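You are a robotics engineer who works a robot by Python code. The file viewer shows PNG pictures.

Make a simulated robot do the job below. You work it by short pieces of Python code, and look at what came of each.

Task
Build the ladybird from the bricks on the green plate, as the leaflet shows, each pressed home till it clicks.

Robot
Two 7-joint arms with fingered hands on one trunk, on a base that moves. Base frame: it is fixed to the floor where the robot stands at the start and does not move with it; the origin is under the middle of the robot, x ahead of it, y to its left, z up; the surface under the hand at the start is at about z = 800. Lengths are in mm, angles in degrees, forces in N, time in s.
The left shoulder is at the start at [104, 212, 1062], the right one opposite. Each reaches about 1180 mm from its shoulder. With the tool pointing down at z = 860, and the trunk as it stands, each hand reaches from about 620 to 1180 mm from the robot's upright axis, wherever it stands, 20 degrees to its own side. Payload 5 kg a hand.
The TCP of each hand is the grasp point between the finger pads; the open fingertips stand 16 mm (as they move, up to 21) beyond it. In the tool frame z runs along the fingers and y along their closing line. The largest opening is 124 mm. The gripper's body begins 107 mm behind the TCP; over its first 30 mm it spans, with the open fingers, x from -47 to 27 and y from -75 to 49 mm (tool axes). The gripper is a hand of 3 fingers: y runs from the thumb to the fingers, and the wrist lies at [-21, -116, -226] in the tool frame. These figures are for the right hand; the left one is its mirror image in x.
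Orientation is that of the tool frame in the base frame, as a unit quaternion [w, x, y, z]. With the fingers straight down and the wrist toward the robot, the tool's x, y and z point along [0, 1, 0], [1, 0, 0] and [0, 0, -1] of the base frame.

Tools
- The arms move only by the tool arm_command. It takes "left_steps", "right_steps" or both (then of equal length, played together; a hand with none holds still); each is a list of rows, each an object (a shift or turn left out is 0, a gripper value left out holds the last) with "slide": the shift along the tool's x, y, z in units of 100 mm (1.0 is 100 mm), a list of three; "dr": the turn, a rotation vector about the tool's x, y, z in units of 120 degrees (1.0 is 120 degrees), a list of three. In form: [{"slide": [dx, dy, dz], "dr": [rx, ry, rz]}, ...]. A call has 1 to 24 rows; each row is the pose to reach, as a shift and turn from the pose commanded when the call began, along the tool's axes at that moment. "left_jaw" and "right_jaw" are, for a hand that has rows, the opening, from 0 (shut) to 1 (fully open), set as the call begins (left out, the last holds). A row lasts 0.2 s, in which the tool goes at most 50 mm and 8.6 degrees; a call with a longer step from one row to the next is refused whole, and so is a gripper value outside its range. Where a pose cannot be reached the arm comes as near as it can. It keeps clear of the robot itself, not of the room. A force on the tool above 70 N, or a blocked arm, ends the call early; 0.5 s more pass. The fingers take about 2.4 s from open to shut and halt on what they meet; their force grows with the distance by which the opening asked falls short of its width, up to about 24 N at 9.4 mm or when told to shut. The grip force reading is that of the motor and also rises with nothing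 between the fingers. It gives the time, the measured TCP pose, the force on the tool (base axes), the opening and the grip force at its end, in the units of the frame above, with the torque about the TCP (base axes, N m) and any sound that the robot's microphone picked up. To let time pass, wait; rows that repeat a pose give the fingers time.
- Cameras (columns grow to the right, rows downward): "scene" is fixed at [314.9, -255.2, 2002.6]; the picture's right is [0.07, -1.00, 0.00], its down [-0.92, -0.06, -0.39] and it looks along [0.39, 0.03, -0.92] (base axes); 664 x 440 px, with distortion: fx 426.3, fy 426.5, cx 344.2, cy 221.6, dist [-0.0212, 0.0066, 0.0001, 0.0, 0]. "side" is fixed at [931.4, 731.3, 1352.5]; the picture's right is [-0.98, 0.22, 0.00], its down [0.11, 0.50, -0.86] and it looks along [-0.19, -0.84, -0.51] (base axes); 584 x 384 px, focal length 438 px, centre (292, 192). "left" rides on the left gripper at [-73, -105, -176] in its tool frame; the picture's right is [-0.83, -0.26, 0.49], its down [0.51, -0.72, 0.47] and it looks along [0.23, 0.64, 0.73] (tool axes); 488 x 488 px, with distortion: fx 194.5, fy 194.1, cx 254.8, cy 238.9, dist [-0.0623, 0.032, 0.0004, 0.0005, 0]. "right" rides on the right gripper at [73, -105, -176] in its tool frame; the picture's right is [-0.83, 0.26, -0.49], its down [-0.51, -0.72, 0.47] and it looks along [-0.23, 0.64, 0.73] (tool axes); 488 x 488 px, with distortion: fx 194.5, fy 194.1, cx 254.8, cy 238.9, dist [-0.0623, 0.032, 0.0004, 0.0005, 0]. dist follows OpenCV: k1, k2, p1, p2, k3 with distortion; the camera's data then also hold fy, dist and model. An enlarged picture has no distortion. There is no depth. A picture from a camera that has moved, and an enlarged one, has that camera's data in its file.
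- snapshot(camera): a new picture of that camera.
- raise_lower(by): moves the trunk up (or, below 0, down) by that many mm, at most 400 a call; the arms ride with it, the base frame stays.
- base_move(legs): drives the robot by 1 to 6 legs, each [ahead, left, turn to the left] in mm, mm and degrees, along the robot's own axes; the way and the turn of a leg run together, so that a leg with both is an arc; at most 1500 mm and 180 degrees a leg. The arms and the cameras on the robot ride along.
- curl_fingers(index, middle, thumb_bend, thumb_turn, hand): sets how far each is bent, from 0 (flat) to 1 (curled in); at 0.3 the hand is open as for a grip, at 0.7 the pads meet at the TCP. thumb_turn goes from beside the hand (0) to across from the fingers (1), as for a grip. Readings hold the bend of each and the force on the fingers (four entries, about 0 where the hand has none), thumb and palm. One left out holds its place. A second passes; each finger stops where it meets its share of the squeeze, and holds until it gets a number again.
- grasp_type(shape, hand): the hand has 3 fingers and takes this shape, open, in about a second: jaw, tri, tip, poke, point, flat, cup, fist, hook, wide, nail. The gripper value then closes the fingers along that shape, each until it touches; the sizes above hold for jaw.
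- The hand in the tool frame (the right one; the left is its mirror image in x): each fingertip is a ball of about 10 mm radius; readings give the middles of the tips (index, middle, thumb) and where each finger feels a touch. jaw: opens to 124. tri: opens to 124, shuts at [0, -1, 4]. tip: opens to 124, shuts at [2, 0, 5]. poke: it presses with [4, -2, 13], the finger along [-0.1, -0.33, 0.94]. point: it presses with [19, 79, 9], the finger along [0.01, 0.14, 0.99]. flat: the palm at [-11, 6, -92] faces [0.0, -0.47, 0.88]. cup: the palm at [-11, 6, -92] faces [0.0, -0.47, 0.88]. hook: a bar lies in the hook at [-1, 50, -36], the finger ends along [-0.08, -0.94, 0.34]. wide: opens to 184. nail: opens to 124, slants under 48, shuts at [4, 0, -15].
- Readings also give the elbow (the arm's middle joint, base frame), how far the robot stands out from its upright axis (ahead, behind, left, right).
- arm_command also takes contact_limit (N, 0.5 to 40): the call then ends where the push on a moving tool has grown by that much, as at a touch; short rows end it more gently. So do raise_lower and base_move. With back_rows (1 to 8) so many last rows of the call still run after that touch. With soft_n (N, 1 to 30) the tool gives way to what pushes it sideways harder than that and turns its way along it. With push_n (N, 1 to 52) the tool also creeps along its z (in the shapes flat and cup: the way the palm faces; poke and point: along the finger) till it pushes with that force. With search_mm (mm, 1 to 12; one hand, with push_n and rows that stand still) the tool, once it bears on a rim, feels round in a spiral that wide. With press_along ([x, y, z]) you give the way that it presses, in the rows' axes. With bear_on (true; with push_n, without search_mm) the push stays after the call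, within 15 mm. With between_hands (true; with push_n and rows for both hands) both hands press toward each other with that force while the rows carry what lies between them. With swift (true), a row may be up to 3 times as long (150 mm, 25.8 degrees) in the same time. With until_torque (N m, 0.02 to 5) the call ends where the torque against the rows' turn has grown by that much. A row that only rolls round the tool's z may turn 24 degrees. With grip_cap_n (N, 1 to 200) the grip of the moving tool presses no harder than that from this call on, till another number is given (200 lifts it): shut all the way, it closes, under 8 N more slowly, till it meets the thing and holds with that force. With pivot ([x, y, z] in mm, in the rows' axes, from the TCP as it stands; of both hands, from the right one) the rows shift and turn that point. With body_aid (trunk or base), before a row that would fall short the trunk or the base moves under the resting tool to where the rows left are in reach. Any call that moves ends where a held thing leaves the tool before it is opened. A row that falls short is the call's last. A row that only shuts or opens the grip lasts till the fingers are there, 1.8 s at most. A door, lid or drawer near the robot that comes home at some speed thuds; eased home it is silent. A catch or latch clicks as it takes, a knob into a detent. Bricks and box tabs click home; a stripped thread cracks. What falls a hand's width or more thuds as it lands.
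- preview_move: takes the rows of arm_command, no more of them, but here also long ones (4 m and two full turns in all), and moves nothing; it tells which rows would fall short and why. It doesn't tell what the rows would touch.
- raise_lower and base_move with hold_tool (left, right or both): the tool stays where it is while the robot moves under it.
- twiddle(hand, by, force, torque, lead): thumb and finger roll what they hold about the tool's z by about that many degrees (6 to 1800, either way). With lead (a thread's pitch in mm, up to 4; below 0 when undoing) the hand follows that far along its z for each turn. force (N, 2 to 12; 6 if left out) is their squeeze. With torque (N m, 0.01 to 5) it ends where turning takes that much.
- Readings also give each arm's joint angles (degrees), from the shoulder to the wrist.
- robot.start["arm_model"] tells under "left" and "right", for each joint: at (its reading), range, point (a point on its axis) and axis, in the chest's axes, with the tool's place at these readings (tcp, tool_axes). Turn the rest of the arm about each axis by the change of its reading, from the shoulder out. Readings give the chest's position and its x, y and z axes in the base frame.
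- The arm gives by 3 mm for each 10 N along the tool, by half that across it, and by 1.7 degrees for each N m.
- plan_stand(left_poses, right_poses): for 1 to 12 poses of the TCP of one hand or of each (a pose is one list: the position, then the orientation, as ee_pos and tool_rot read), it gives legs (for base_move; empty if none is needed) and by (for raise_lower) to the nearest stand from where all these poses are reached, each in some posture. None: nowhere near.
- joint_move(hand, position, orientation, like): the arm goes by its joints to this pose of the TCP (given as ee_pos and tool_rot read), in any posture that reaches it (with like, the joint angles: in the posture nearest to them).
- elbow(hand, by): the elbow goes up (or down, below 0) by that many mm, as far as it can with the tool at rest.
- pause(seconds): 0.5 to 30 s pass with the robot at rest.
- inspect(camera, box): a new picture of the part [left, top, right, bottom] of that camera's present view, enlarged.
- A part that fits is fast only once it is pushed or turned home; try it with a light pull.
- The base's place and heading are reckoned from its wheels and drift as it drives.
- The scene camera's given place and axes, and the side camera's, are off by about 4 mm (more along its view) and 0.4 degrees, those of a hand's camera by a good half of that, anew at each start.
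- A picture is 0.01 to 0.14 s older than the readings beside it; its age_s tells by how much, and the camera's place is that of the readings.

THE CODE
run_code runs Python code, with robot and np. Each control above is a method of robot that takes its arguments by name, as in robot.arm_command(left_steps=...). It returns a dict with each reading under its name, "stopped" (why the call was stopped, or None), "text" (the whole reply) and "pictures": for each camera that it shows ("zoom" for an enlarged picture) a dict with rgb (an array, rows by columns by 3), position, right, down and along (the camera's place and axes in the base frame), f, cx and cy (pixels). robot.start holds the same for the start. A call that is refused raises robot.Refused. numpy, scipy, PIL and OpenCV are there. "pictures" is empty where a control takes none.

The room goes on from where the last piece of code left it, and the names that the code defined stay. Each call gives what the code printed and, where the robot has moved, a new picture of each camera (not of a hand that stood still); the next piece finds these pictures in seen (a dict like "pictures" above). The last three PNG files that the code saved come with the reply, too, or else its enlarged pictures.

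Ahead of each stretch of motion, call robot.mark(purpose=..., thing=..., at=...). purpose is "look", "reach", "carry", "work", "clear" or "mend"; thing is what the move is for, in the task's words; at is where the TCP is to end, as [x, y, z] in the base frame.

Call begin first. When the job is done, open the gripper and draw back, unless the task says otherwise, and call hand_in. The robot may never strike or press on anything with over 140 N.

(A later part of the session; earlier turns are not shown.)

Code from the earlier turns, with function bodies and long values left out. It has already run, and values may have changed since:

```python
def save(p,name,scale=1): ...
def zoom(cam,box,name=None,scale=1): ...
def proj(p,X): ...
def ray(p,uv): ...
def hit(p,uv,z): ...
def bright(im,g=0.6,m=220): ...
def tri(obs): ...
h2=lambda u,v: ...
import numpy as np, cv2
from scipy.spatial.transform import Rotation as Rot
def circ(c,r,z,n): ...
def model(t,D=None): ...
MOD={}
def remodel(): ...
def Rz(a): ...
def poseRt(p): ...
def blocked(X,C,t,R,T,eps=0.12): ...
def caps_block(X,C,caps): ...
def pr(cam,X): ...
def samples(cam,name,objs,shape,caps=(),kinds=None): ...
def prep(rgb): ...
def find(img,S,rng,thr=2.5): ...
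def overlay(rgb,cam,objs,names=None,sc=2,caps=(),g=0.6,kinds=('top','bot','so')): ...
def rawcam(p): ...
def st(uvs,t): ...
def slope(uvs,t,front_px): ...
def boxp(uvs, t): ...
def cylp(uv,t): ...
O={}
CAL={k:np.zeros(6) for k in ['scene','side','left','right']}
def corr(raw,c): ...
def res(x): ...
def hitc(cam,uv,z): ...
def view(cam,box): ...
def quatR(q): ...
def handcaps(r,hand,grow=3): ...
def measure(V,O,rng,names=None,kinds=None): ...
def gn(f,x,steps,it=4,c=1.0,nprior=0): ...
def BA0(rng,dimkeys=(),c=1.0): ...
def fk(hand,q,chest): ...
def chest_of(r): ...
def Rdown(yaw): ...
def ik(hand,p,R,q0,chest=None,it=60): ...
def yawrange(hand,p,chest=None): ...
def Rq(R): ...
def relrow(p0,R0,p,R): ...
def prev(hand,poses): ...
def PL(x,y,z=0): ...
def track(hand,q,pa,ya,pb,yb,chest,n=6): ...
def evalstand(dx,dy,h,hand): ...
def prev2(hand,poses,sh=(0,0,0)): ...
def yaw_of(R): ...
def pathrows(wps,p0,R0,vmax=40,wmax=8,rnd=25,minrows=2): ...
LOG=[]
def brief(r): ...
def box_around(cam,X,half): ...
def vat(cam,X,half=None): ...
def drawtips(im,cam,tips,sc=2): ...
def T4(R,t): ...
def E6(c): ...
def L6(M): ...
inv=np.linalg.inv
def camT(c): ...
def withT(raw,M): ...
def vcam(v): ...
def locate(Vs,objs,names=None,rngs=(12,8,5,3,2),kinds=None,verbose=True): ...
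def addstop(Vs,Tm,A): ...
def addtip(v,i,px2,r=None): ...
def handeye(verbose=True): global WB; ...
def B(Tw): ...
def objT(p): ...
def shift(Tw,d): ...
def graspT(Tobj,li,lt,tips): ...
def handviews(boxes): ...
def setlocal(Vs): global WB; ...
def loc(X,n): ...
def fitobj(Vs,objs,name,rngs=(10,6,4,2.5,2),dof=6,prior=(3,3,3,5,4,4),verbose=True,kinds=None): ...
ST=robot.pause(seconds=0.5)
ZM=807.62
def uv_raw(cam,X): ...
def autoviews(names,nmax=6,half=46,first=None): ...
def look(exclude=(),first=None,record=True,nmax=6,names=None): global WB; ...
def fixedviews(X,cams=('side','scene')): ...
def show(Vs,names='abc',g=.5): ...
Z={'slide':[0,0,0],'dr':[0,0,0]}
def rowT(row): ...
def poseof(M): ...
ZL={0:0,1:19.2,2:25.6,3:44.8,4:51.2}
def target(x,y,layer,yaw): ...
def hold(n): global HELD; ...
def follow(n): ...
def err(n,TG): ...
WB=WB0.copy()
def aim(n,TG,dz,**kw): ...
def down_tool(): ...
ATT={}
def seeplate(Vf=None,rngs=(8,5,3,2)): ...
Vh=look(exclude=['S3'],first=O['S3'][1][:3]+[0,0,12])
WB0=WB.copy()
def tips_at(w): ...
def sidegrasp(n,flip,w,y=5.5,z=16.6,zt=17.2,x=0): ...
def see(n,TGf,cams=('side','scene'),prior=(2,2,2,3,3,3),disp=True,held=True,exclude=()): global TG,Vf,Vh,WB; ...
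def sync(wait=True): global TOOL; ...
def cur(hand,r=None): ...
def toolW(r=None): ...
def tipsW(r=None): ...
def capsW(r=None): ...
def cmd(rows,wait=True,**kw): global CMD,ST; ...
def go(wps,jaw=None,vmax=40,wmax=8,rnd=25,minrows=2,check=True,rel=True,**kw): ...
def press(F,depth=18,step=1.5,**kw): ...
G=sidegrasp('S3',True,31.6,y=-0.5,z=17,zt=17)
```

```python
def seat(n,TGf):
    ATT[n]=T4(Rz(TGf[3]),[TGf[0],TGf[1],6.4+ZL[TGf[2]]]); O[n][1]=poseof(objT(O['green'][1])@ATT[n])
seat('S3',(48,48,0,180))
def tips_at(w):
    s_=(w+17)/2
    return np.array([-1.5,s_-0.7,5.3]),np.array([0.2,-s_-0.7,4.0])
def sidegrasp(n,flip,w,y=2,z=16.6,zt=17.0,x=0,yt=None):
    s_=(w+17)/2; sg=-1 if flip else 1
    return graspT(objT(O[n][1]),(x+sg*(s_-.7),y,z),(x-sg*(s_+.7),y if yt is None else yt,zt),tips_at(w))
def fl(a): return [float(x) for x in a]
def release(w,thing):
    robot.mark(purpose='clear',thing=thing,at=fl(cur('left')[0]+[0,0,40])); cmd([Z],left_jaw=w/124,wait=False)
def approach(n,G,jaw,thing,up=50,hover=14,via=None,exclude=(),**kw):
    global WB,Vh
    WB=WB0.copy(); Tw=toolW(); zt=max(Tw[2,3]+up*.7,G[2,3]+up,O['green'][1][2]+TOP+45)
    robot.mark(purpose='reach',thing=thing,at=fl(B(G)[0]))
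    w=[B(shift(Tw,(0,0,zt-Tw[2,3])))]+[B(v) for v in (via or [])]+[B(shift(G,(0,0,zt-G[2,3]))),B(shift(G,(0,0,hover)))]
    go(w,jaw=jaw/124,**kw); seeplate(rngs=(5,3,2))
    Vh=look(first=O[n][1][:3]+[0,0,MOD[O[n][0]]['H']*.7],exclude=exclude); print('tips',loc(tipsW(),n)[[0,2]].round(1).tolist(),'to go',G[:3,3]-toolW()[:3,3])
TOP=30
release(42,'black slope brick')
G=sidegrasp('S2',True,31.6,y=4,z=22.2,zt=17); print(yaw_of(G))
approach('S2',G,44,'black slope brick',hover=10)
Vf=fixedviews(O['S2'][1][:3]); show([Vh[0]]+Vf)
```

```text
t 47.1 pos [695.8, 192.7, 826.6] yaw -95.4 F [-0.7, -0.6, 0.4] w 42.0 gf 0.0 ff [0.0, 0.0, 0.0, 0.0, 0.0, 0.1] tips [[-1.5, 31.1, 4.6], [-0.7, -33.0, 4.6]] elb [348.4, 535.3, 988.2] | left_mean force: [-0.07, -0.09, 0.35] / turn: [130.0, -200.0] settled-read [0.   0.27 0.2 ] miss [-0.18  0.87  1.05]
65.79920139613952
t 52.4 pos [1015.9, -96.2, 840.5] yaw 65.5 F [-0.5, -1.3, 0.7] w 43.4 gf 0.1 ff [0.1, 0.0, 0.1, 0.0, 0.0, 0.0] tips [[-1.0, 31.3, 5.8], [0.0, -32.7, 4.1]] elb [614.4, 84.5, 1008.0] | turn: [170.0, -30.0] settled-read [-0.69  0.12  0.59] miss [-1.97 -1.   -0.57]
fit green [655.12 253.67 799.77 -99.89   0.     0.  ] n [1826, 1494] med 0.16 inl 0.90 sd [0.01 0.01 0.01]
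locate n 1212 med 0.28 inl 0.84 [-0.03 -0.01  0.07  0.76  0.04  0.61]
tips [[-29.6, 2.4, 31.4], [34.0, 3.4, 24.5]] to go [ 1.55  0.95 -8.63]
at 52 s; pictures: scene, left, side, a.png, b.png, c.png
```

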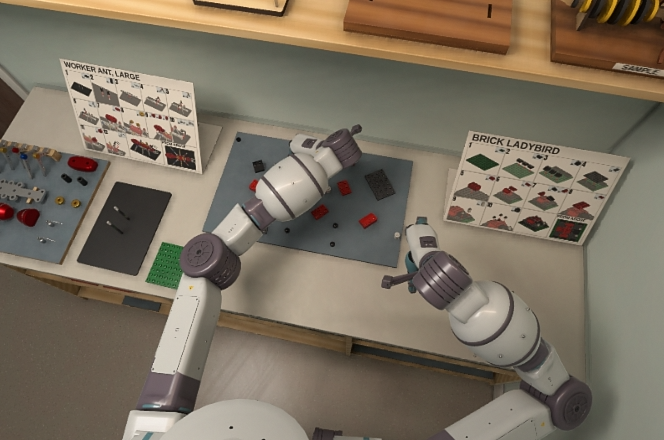

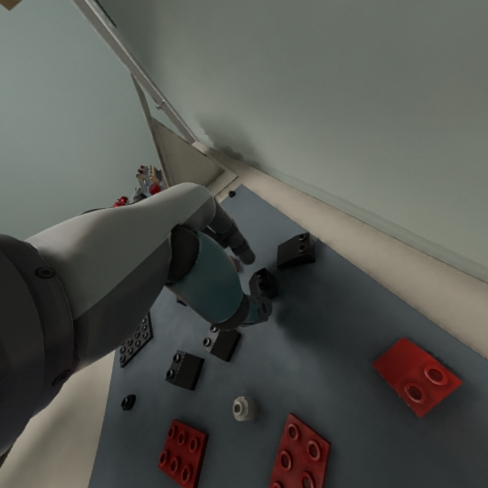

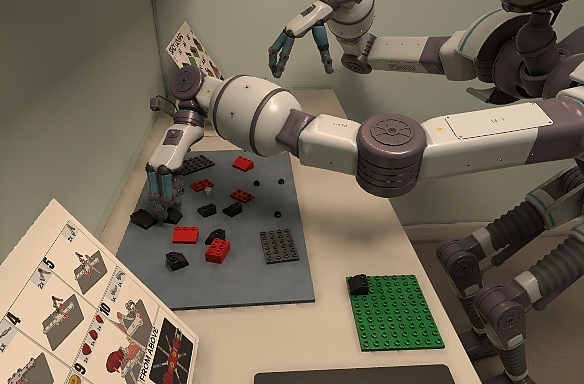

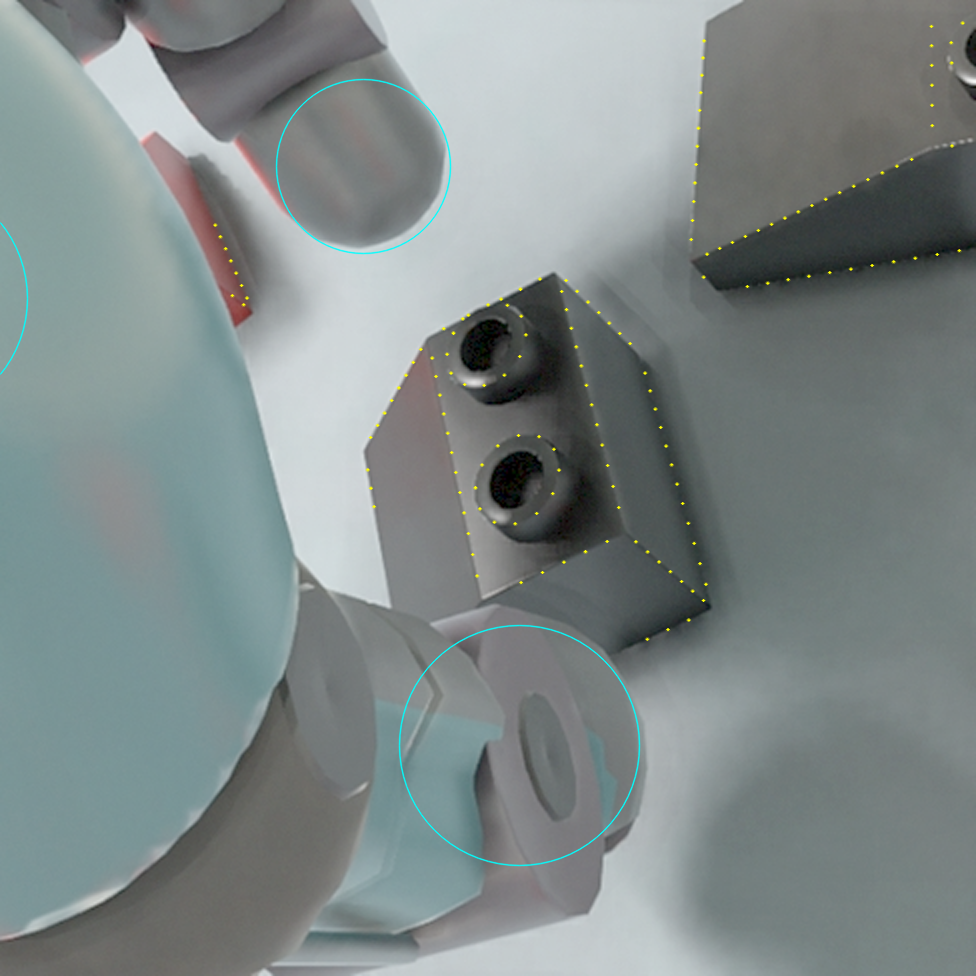

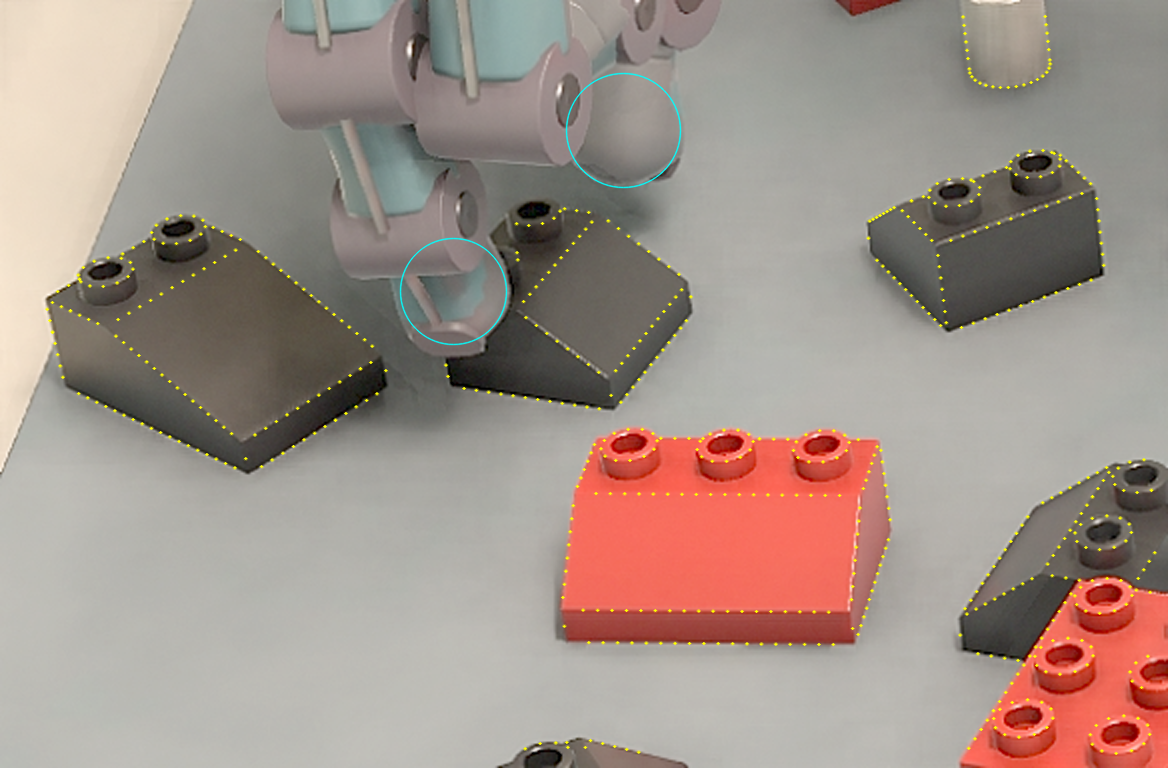

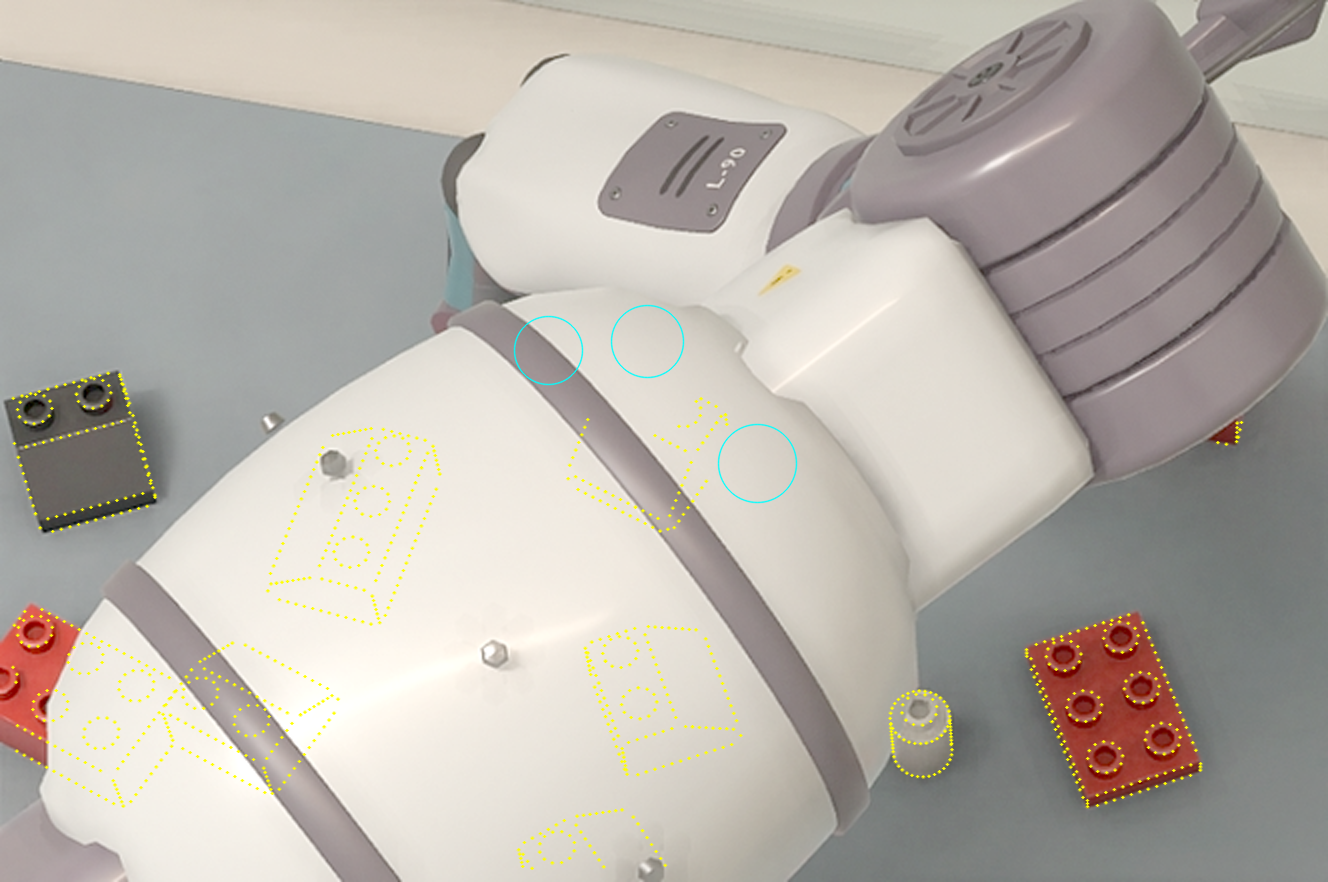

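```python
def seepick(n,prior=(3,3,3,5,4,4),cams=('side',),held=False,disp=True):
    global Vh,Vf,WB
    WB=WB0.copy()
    if held: follow(n)
    Vh=look(exclude=[n],first=O[n][1][:3]+[0,0,MOD[O[n][0]]['H']*.7])
    if held: follow(n)
    Vf=fixedviews(O[n][1][:3],cams)
    fitobj([Vh[0]]+Vf,O,n,prior=prior); print('tips',loc(tipsW(),n)[[0,2]].round(1).tolist()); hold(n)
    if disp: show([Vh[0]]+Vf)
go([B(G)],vmax=8)
cmd([Z],left_jaw=0.0,grip_cap_n=4)
seepick('S2')
```

```text
t 53.4 pos [1017.2, -94.3, 831.7] yaw 65.6 F [0.6, -0.3, -0.3] w 43.4 gf 0.1 ff [0.1, 0.1, 0.0, 0.1, 0.0, 0.1] tips [[-1.0, 31.3, 5.8], [0.0, -32.7, 4.1]] elb [617.2, 86.0, 1009.4] | turn: [170.0, -20.0] settled-read [ 0.84 -0.38  0.19] miss [ 1.27  0.45 -0.57]
t 54.7 pos [1017.5, -95.9, 837.5] yaw 65.6 F [0.2, 2.0, 4.0] w 10.2 gf 1.2 ff [4.7, 0.1, 0.0, 0.0, 1.4, 0.0] tips [[-3.0, 14.9, 5.1], [-0.2, -21.3, 3.8]] elb [616.5, 84.9, 1007.4] | left_mean force: [-0.6, 0.22, 2.26] / left_touch: [[-4.2, 13.0, 8.4], -, [-0.9, -15.3, 7.8]] / turn: [170.0, -20.0] settled-read [-0.28  0.13 -2.64] miss [-0.82 -1.09  2.97]
locate n 1009 med 0.27 inl 0.83 [ 0.01 -0.16  0.03 -0.04 -0.26  0.41]
fit S2 [1015.32  -88.05  807.64 -120.68   -0.23   -0.13] n [65, 59] med 0.13 inl 0.95 sd [0.09 0.16 0.07 0.25 0.36 0.34]
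tips [[-13.7, 2.1, 24.8], [22.4, 3.2, 21.0]]
at 55 s; pictures: scene, left, side, a.png, b.png
```

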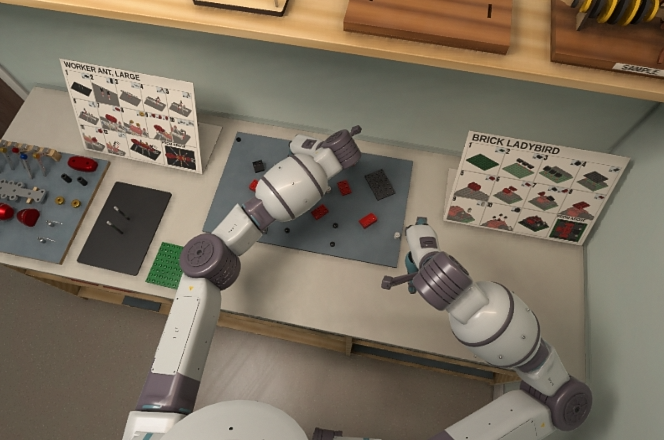

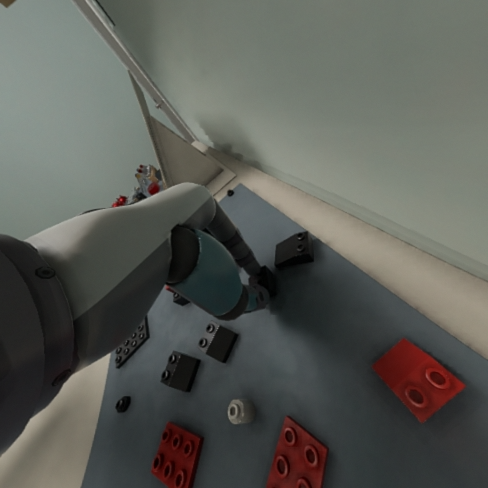

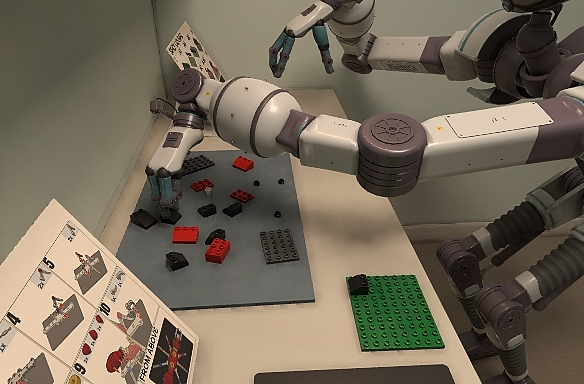

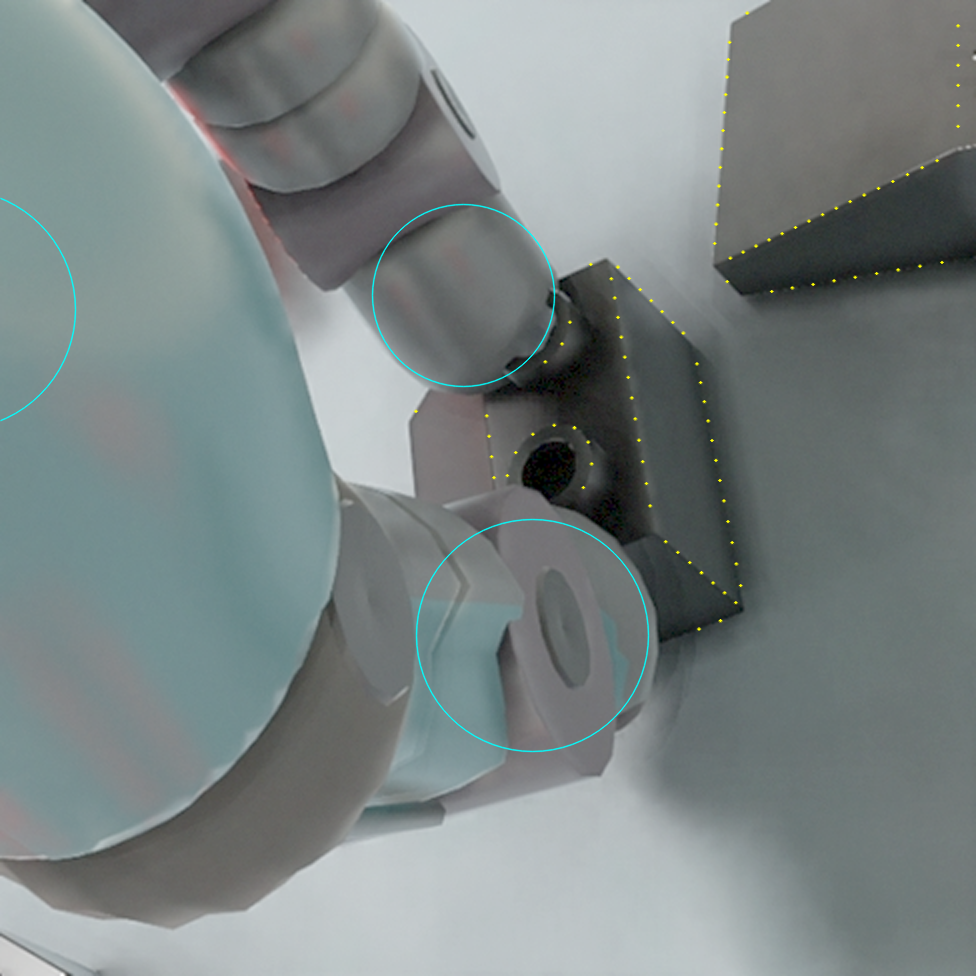

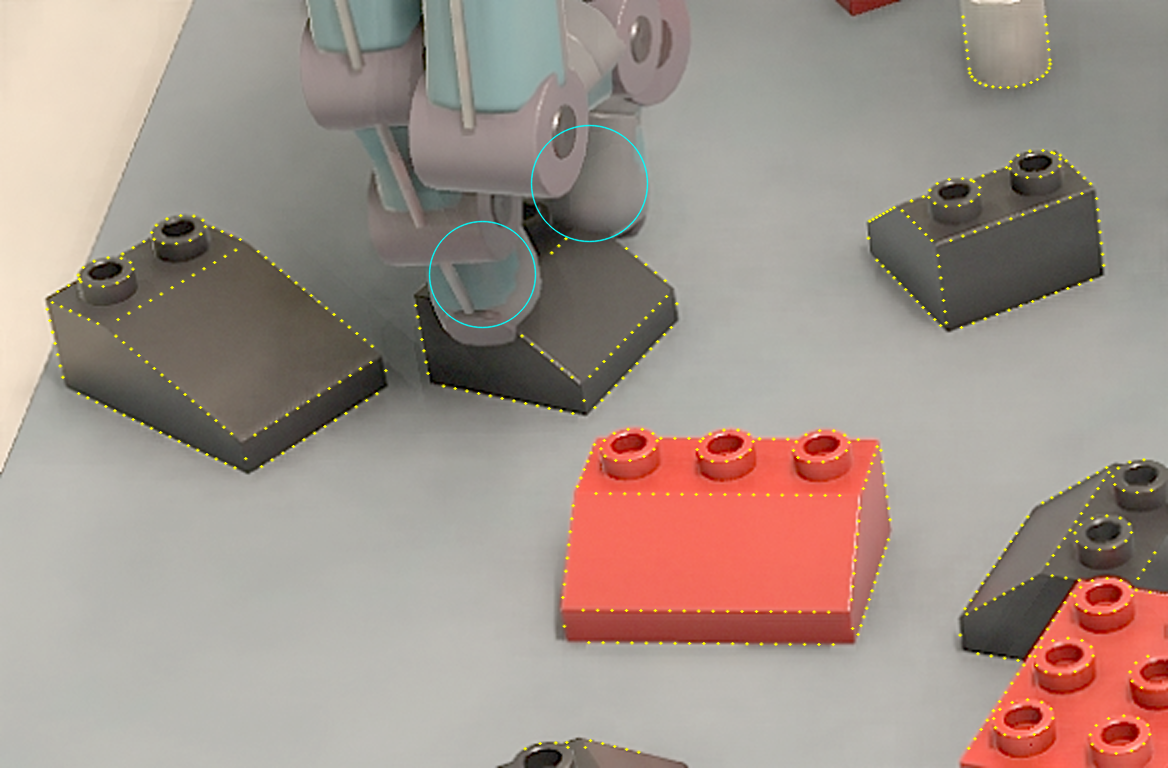

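```python
robot.mark(purpose='mend',thing='black slope brick',at=fl(cur('left')[0]))
cmd([Z],left_jaw=40/124)
seepick('S2',disp=False)
G=sidegrasp('S2',True,31.6,y=5,z=20.2,zt=17); print(G[:3,3]-toolW()[:3,3])
go([B(G)],vmax=5)
seepick('S2',disp=False)
```

```text
t 56.3 pos [1017.2, -95.4, 835.6] yaw 65.5 F [-0.7, 0.6, -0.6] w 38.6 gf 0.1 ff [0.1, 0.0, 0.1, 0.0, 0.0, 0.0] tips [[-0.4, 28.9, 4.7], [0.3, -30.2, 3.1]] elb [616.5, 84.9, 1007.4] | left_mean force: [-0.38, 0.03, 0.96] / turn: [170.0, -30.0] settled-read [ 1.24  0.91 -0.72] miss [1.22 1.28 0.02]
locate n 999 med 0.27 inl 0.83 [ 0.   -0.07 -0.    0.65  0.82 -0.02]
fit S2 [1014.76  -88.42  807.69 -120.32    1.64   -0.18] n [26, 13] med 0.30 inl 0.82 sd [0.18 0.36 0.25 0.7  0.85 0.72]
tips [[-29.1, -1.0, 25.3], [29.6, 4.4, 20.5]]
[ 2.14 -1.6  -3.59]
t 57.2 pos [1019.2, -96.3, 829.7] yaw 62.2 F [-0.1, -0.5, -1.0] w 38.7 gf 0.1 ff [0.0, 0.1, 0.0, 0.0, 0.0, 0.0] tips [[-0.4, 28.9, 4.7], [0.3, -30.2, 3.1]] elb [615.3, 97.1, 1004.9] | turn: [160.0, -30.0] settled-read [-0.29 -0.98 -1.41] miss [-1.68 -1.19 -3.  ]
locate n 984 med 0.28 inl 0.82 [ 0.06 -0.06 -0.04  0.54 -0.04  0.79]
fit S2 [1015.66  -88.33  807.39 -119.05    0.93   -2.02] n [36, 10] med 0.29 inl 0.79 sd [0.21 0.32 0.21 0.5  0.64 0.7 ]
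tips [[-27.6, 3.4, 18.3], [31.4, 3.8, 15.0]]
at 57 s; pictures: scene, left, side, 508_zoom.png, 509_zoom.png, 511_zoom.png
```

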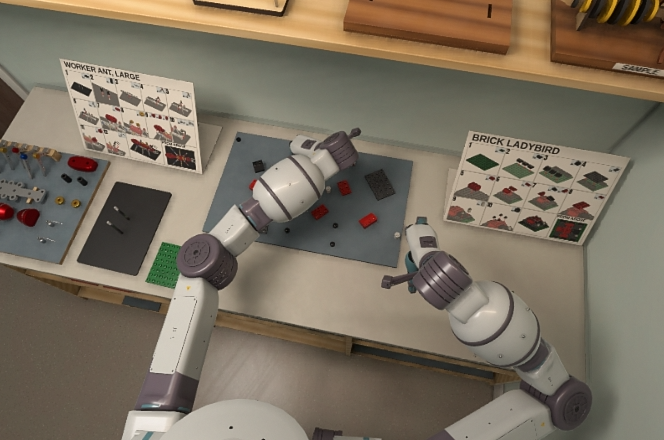

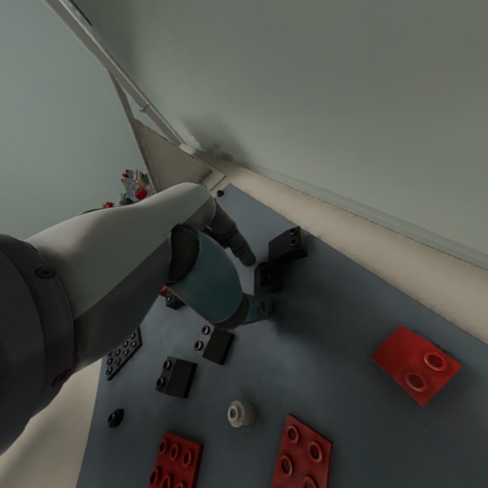

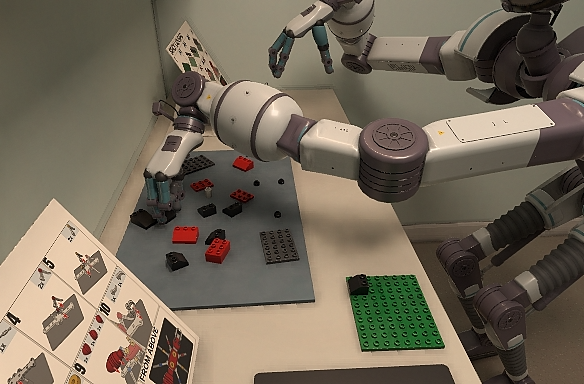

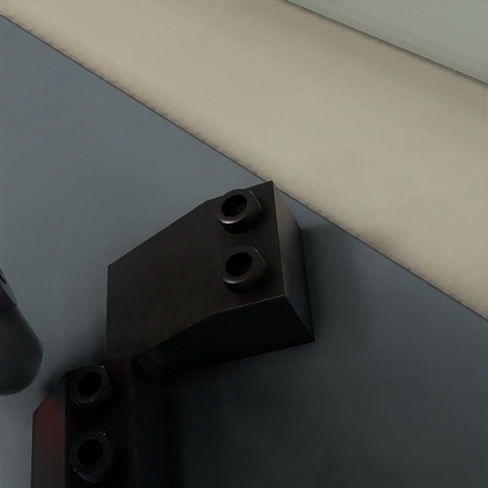

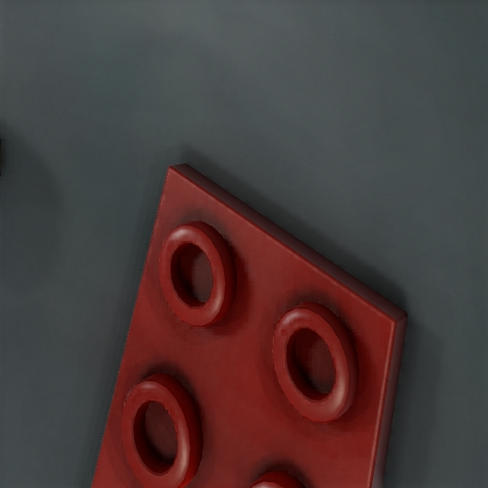

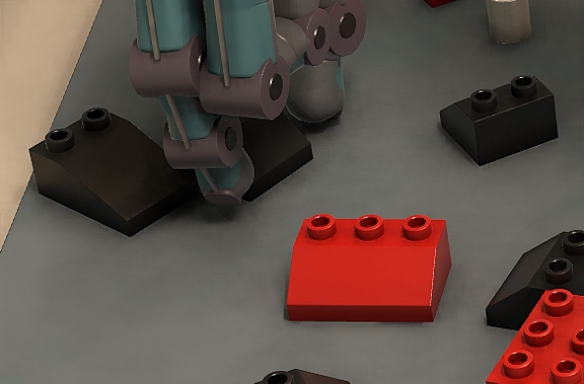

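```python
show([Vh[0]]+Vf,g=.4)
```

```text
at 57 s; pictures: a.png, b.png
```

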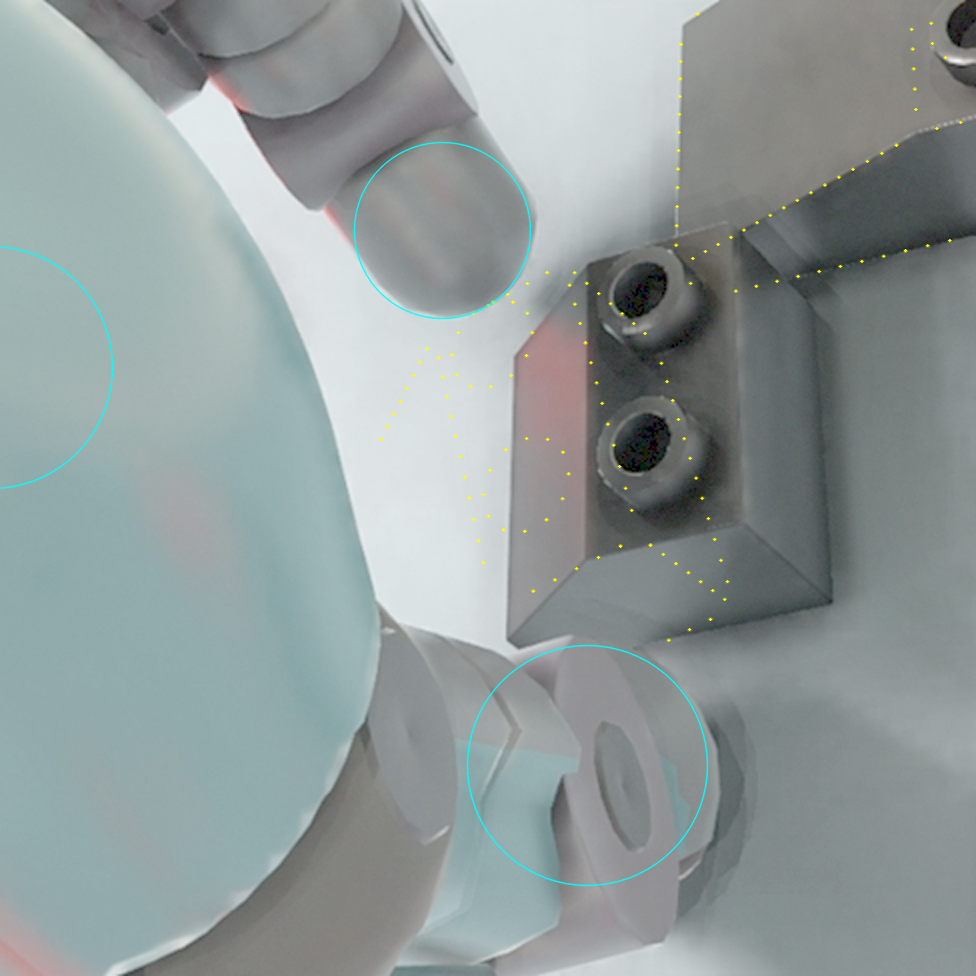

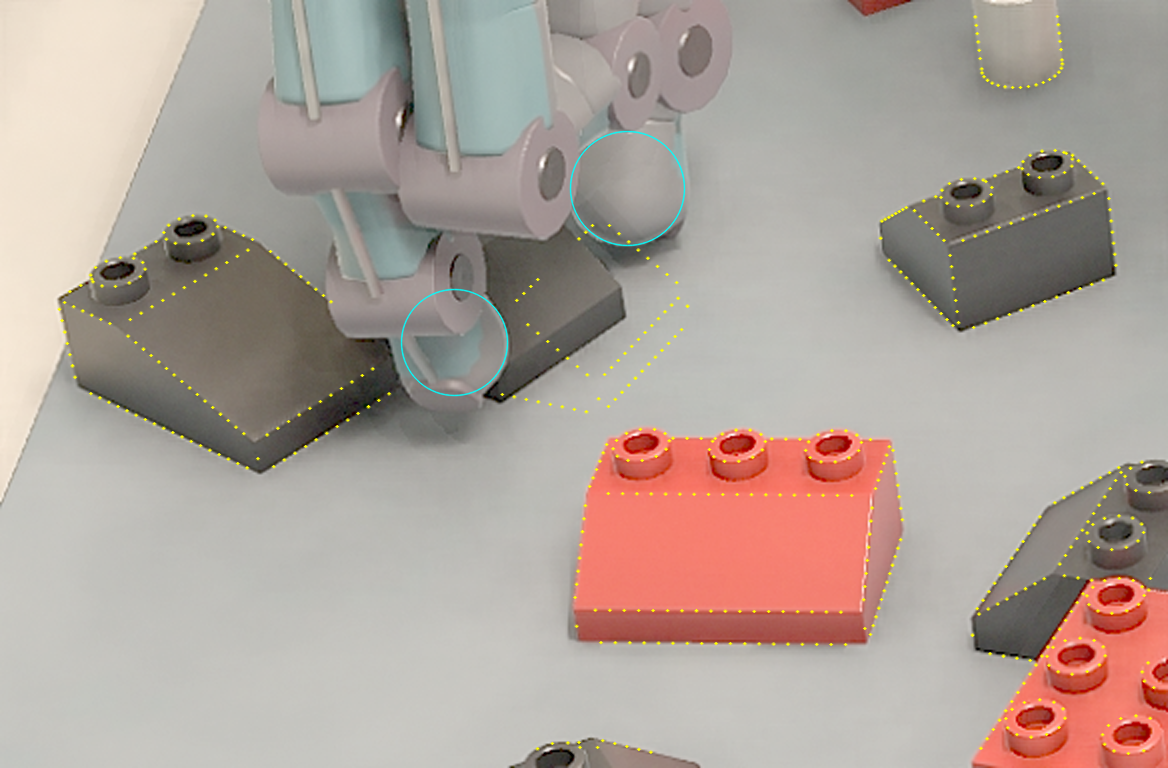

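```python
def reinit(n,v,pa,pb,zb):
    c_=vcam(v); H=MOD[O[n][0]]['H']+4.2; a_=hitc(c_,h2(*pa),zb+H); b_=hitc(c_,h2(*pb),zb+H); ax=b_-a_; yw=np.degrees(np.arctan2(ax[1],ax[0]))
    O[n][1]=np.r_[((a_+b_)/2-Rz(yw)@[0,MOD[O[n][0]]['studs'][0][1],0])[:2],zb,yw]; print(O[n][1])
reinit('S2',Vh[0],(641,289),(643,443),ZM)
fitobj([Vh[0]]+Vf,O,'S2',dof=3); fitobj(Vh+Vf,O,'K',dof=3,rngs=(4,2))
def sdist(X,n):
    m=MOD[O[n][0]]; q=loc(np.atleast_2d(X),n); R,t=poseRt(O[n][1]); P_=m['pts']
    if m['planes'] is not None:
        d=(q@m['planes'][:,:3].T-m['planes'][:,3]).max(1)
    else: d=np.maximum(np.hypot(q[:,0],q[:,1])-7.8,q[:,2]-m['H'])
    de=np.linalg.norm(q[:,None]-P_[None],axis=2).min(1)
    return np.where(d>0,np.minimum(de,np.where(d>0.75*de,np.maximum(d,0),de)),d)
def fingerpts(Tw,jaw):
    s_=(jaw+20.5)/2; ti=np.array([-1.2,s_-.7,5.2]); tt=np.array([0.2,-s_-.7,4.0]); out=[]
    for a,b,r_ in [(ti,ti+[0,10,-16],10),(tt,tt+[0,-8,-21],11.3),(np.array([14,-4,-54.]),np.array([15,5,-33.]),10.5),(np.array([15,5,-33.]),np.array([17,33,-31.]),11.5)]:
        for u in np.linspace(0,1,4): out.append((Tw[:3,:3]@(a+(b-a)*u)+Tw[:3,3],r_))
    return out
def clear(Tw,jaw,skip=()):
    F=fingerpts(Tw,jaw); X=np.array([f[0] for f in F]); r_=np.array([f[1] for f in F]); out={}
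    for n in O:
        if n in skip or np.linalg.norm(O[n][1][:2]-Tw[:2,3])>150: continue
        d=(sdist(X,n)-r_).reshape(4,4).min(1)
        if d.min()<7: out[n]=d.round(1).tolist()
    return out
for y in (2,5):
  G=sidegrasp('S2',True,31.6,y=y,z=19.5,zt=17); print(yaw_of(G),G[:3,3]-toolW()[:3,3],clear(G,38))
show([Vh[0]]+Vf,g=.4)
```

```text
[1027.25  -96.08  807.62 -132.98]
fit S2 [1027.19  -95.93  807.62 -133.19    0.      0.  ] n [132, 27] med 0.21 inl 0.92 sd [0.04 0.04 0.21]
fit K [1071.68  -89.2   807.62 -135.82    0.      0.  ] n [40, 147, 142] med 0.15 inl 0.95 sd [0.03 0.03 0.11]
48.82378337199049 [10.57 -5.35  2.58] {'S2': [2.8, 2.9, 27.4, 26.4], 'K': [3.2, 39.4, 41.6, 40.6]}
48.82378337199049 [12.76 -7.41  2.58] {'S2': [2.8, 2.9, 26.1, 25.1], 'K': [2.1, 39.2, 40.5, 39.5]}
at 57 s; pictures: a.png, b.png
```

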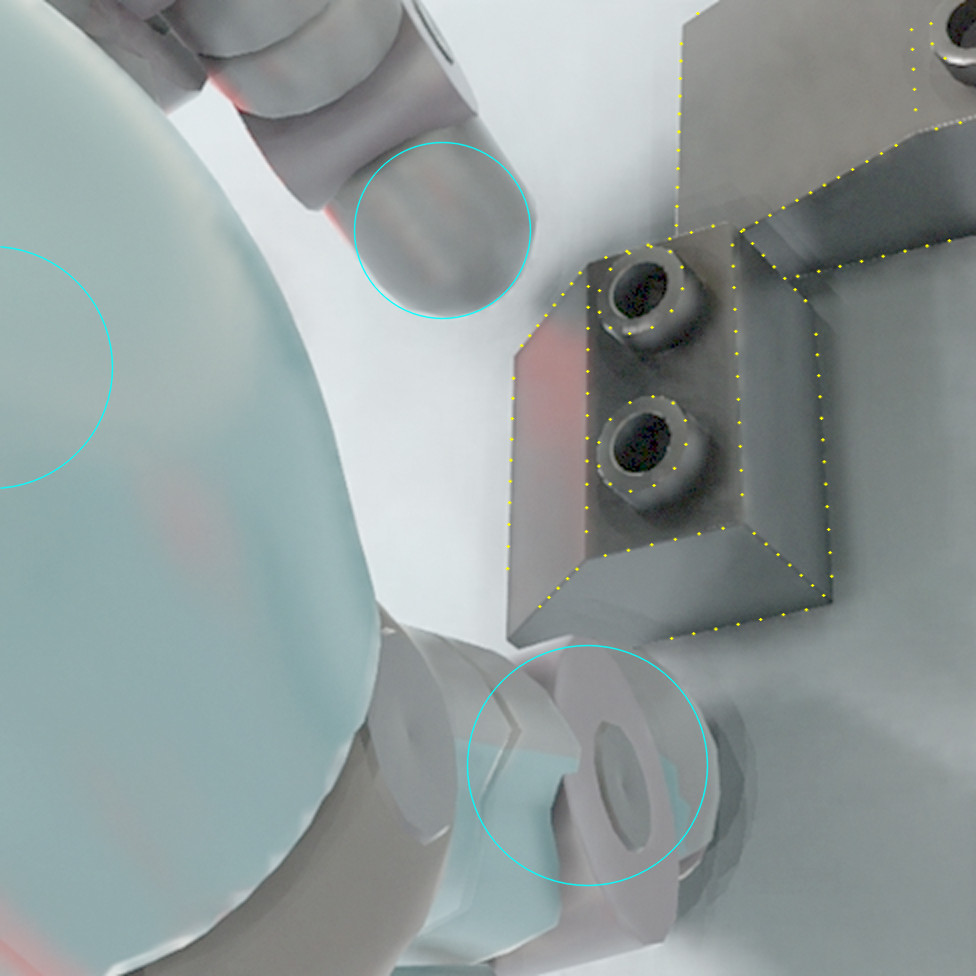

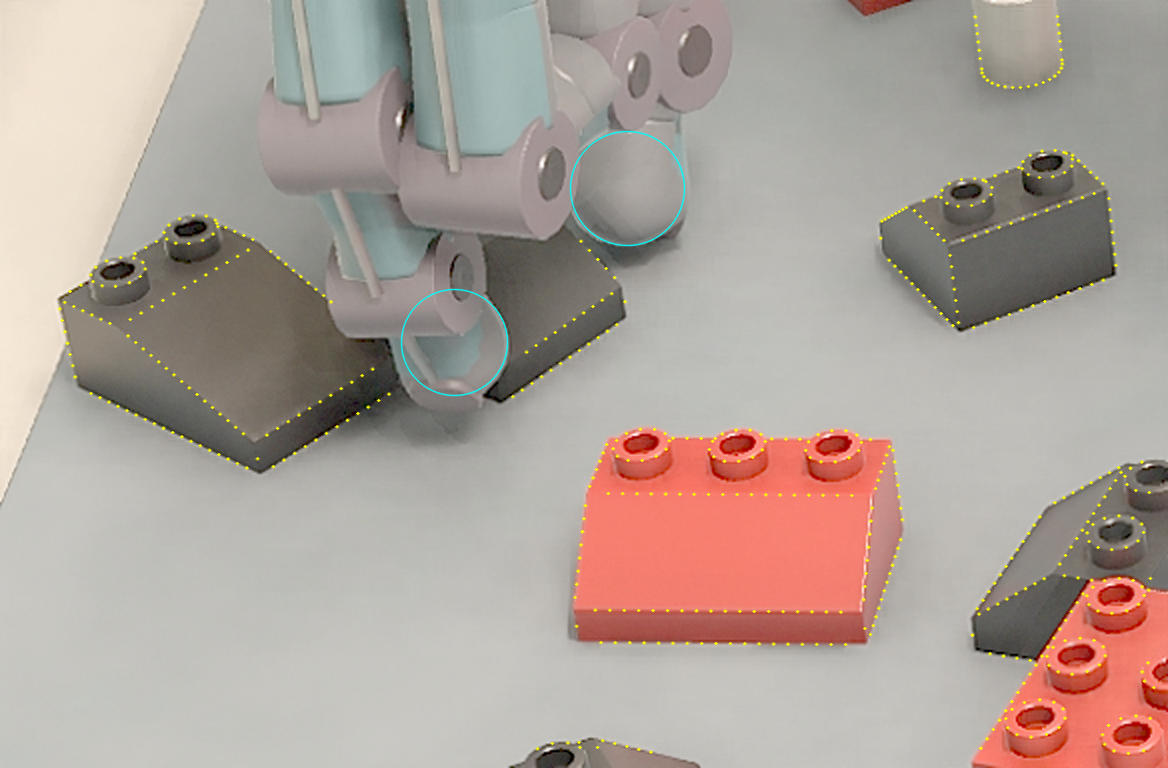

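```python
REF=None   # where the arm is commanded to, in the world model
def cmd(rows,wait=True,**kw):
    global ST,REF,CLEAN
    ref=REF if REF is not None else toolW()
    ST=robot.arm_command(left_steps=rows,**kw); LOG.append({k:v for k,v in ST.items() if k!='pictures'})
    sync(wait); moved=max(np.abs(rows[-1]['slide']).max(),np.abs(rows[-1]['dr']).max())>1e-4
    F=np.array(ST['left_contact_force'])
    if ST['stopped']: REF=None; CLEAN=True
    else: REF=ref@rowT(rows[-1]); CLEAN=moved and np.linalg.norm(F)<2
    s_=brief(ST).replace("left joints allow a turn about the tool's z of",'turn')
    if ST['stopped']: s_=s_.replace(' / '+str(ST['stopped']),'').replace("the force on the tool changed by as much as was asked; the commanded pose now lies on the row's line, as far along as the tool got",'force')
    print(s_); return ST
CLEAN=True
def setlocal(Vs):
    global WB,REF
    WB=Vs[0]['T']@inv(camT(Vs[0]['raw'])@E6(CAL['left']))
    if CLEAN: REF=toolW()
def go(wps,jaw=None,vmax=40,wmax=8,rnd=25,minrows=2,check=True,**kw):
    p0,R0=B(REF) if REF is not None else cur('left'); poses=pathrows(wps,p0,R0,vmax,wmax,rnd,minrows)
    nch=int(np.ceil(len(poses)/24)); per=int(np.ceil(len(poses)/nch))
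    if nch==1 and np.degrees(max(Rot.from_matrix(R0.T@R).magnitude() for _,R in poses))>172: per=int(np.ceil(len(poses)/2))
    for i in range(0,len(poses),per):
        rows=[relrow(p0,R0,p,R) for p,R in poses[i:i+per]]
        if check and len(poses)>4:
            tx=robot.preview_move(left_steps=rows)['text'].split('\n')[0]
            if 'every row' not in tx: raise RuntimeError(tx)
        k2=dict(kw)
        if jaw is not None and i==0: k2['left_jaw']=float(jaw)
        r=cmd(rows,wait=i+per>=len(poses),**k2)
        if r['stopped']: return r
        p0,R0=poses[min(i+per,len(poses))-1]
    return r
setlocal(Vh)
G=sidegrasp('S2',True,31.6,y=4,z=19.3,zt=17)
for p_,R_ in pathrows([(G[:3,3],G[:3,:3])],REF[:3,3],REF[:3,:3],5): print(clear(T4(R_,p_),39))
go([B(G)],vmax=8)
seepick('S2',disp=False)
```

```text
{'S2': [-0.1, 5.3, 30.6, 29.6]}
{'S2': [1.1, 4.9, 29.1, 28.1], 'K': [5.9, 41.4, 42.2, 41.2]}
{'S2': [2.1, 4.3, 28.0, 27.0], 'K': [4.4, 40.8, 41.6, 40.6]}
{'S2': [3.0, 3.6, 26.8, 25.8], 'K': [2.8, 40.0, 40.9, 39.9]}
{'S2': [3.3, 3.4, 26.4, 25.4], 'K': [2.3, 39.8, 40.8, 39.8]}
t 58.1 pos [1032.6, -102.3, 832.2] yaw 48.9 F [-0.2, 0.0, 0.4] w 38.7 gf 0.0 ff [0.1, 0.0, 0.1, 0.0, 0.0, 0.0] tips [[-0.4, 28.9, 4.7], [0.2, -31.6, 3.2]] elb [616.7, 121.1, 1003.1] | turn: [140.0, -40.0]
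locate n 1460 med 0.21 inl 0.88 [-0.01 -0.17 -0.12  0.64  1.73  0.21]
fit S2 [1027.21  -95.96  807.67 -133.07   -0.1     0.07] n [109, 87] med 0.20 inl 0.92 sd [0.09 0.09 0.05 0.22 0.19 0.27]
tips [[-29.1, 1.9, 20.3], [31.3, 3.4, 17.2]]
at 58 s; pictures: scene, left, side, 522_zoom.png, 523_zoom.png, 525_zoom.png
```

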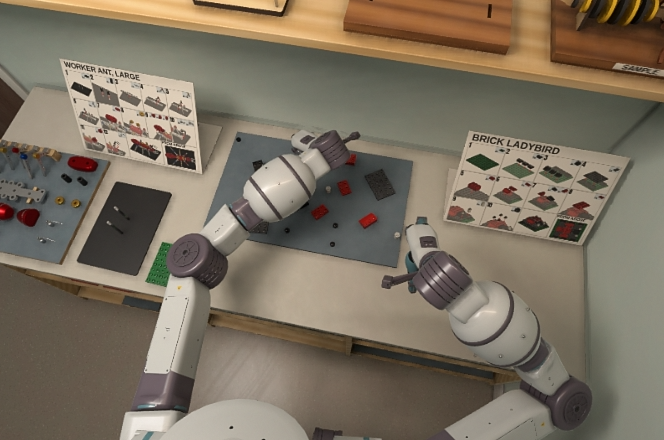

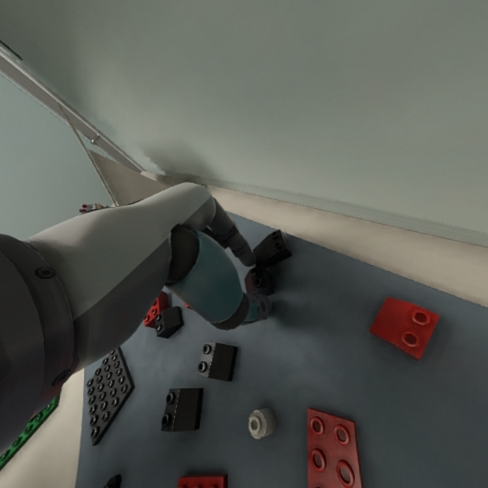

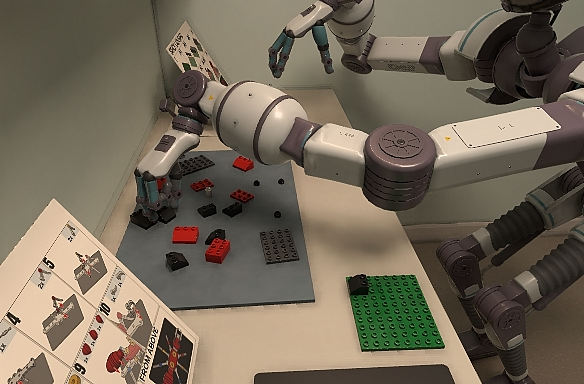

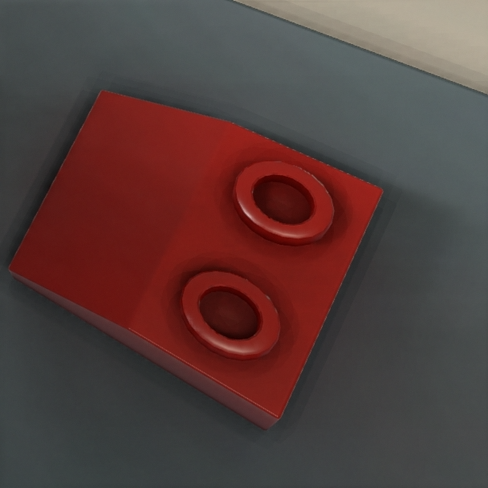

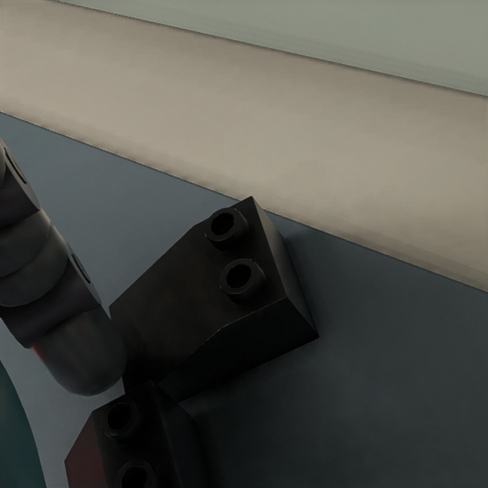

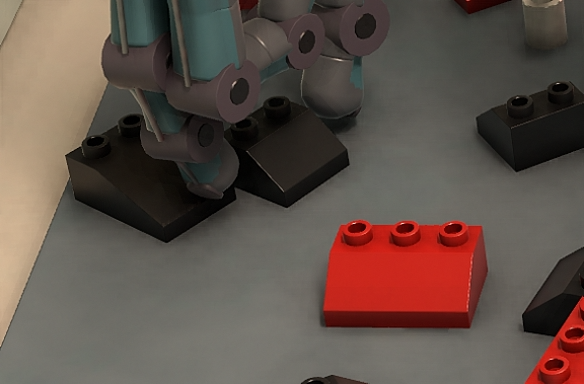

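```python
robot.mark(purpose='reach',thing='black slope brick',at=fl(cur('left')[0]))
cmd([Z],left_jaw=25/124,grip_cap_n=4)
seepick('S2')
```

```text
t 59.2 pos [1032.6, -102.4, 832.3] yaw 48.9 F [0.9, -0.2, -0.2] w 25.3 gf 2.3 ff [3.7, 0.1, 0.0, 0.1, 3.4, 0.0] tips [[-1.8, 21.7, 5.2], [-0.1, -25.3, 4.5]] elb [617.5, 122.6, 1000.7] | left_mean force: [-0.04, 0.15, 0.13] / left_touch: [[-1.8, 16.4, 6.1], -, [0.2, -17.2, 4.2]] / turn: [140.0, -40.0]
locate n 1364 med 0.31 inl 0.79 [ 0.04 -0.11  0.05  0.72 -0.01  0.57]
fit S2 [1027.29  -96.39  807.87 -134.49   -0.08   -0.2 ] n [94, 76] med 0.15 inl 0.88 sd [0.09 0.09 0.05 0.2  0.21 0.27]
tips [[-22.3, 2.9, 19.1], [24.6, 3.9, 16.4]]
at 59 s; pictures: scene, left, side, a.png, b.png
```

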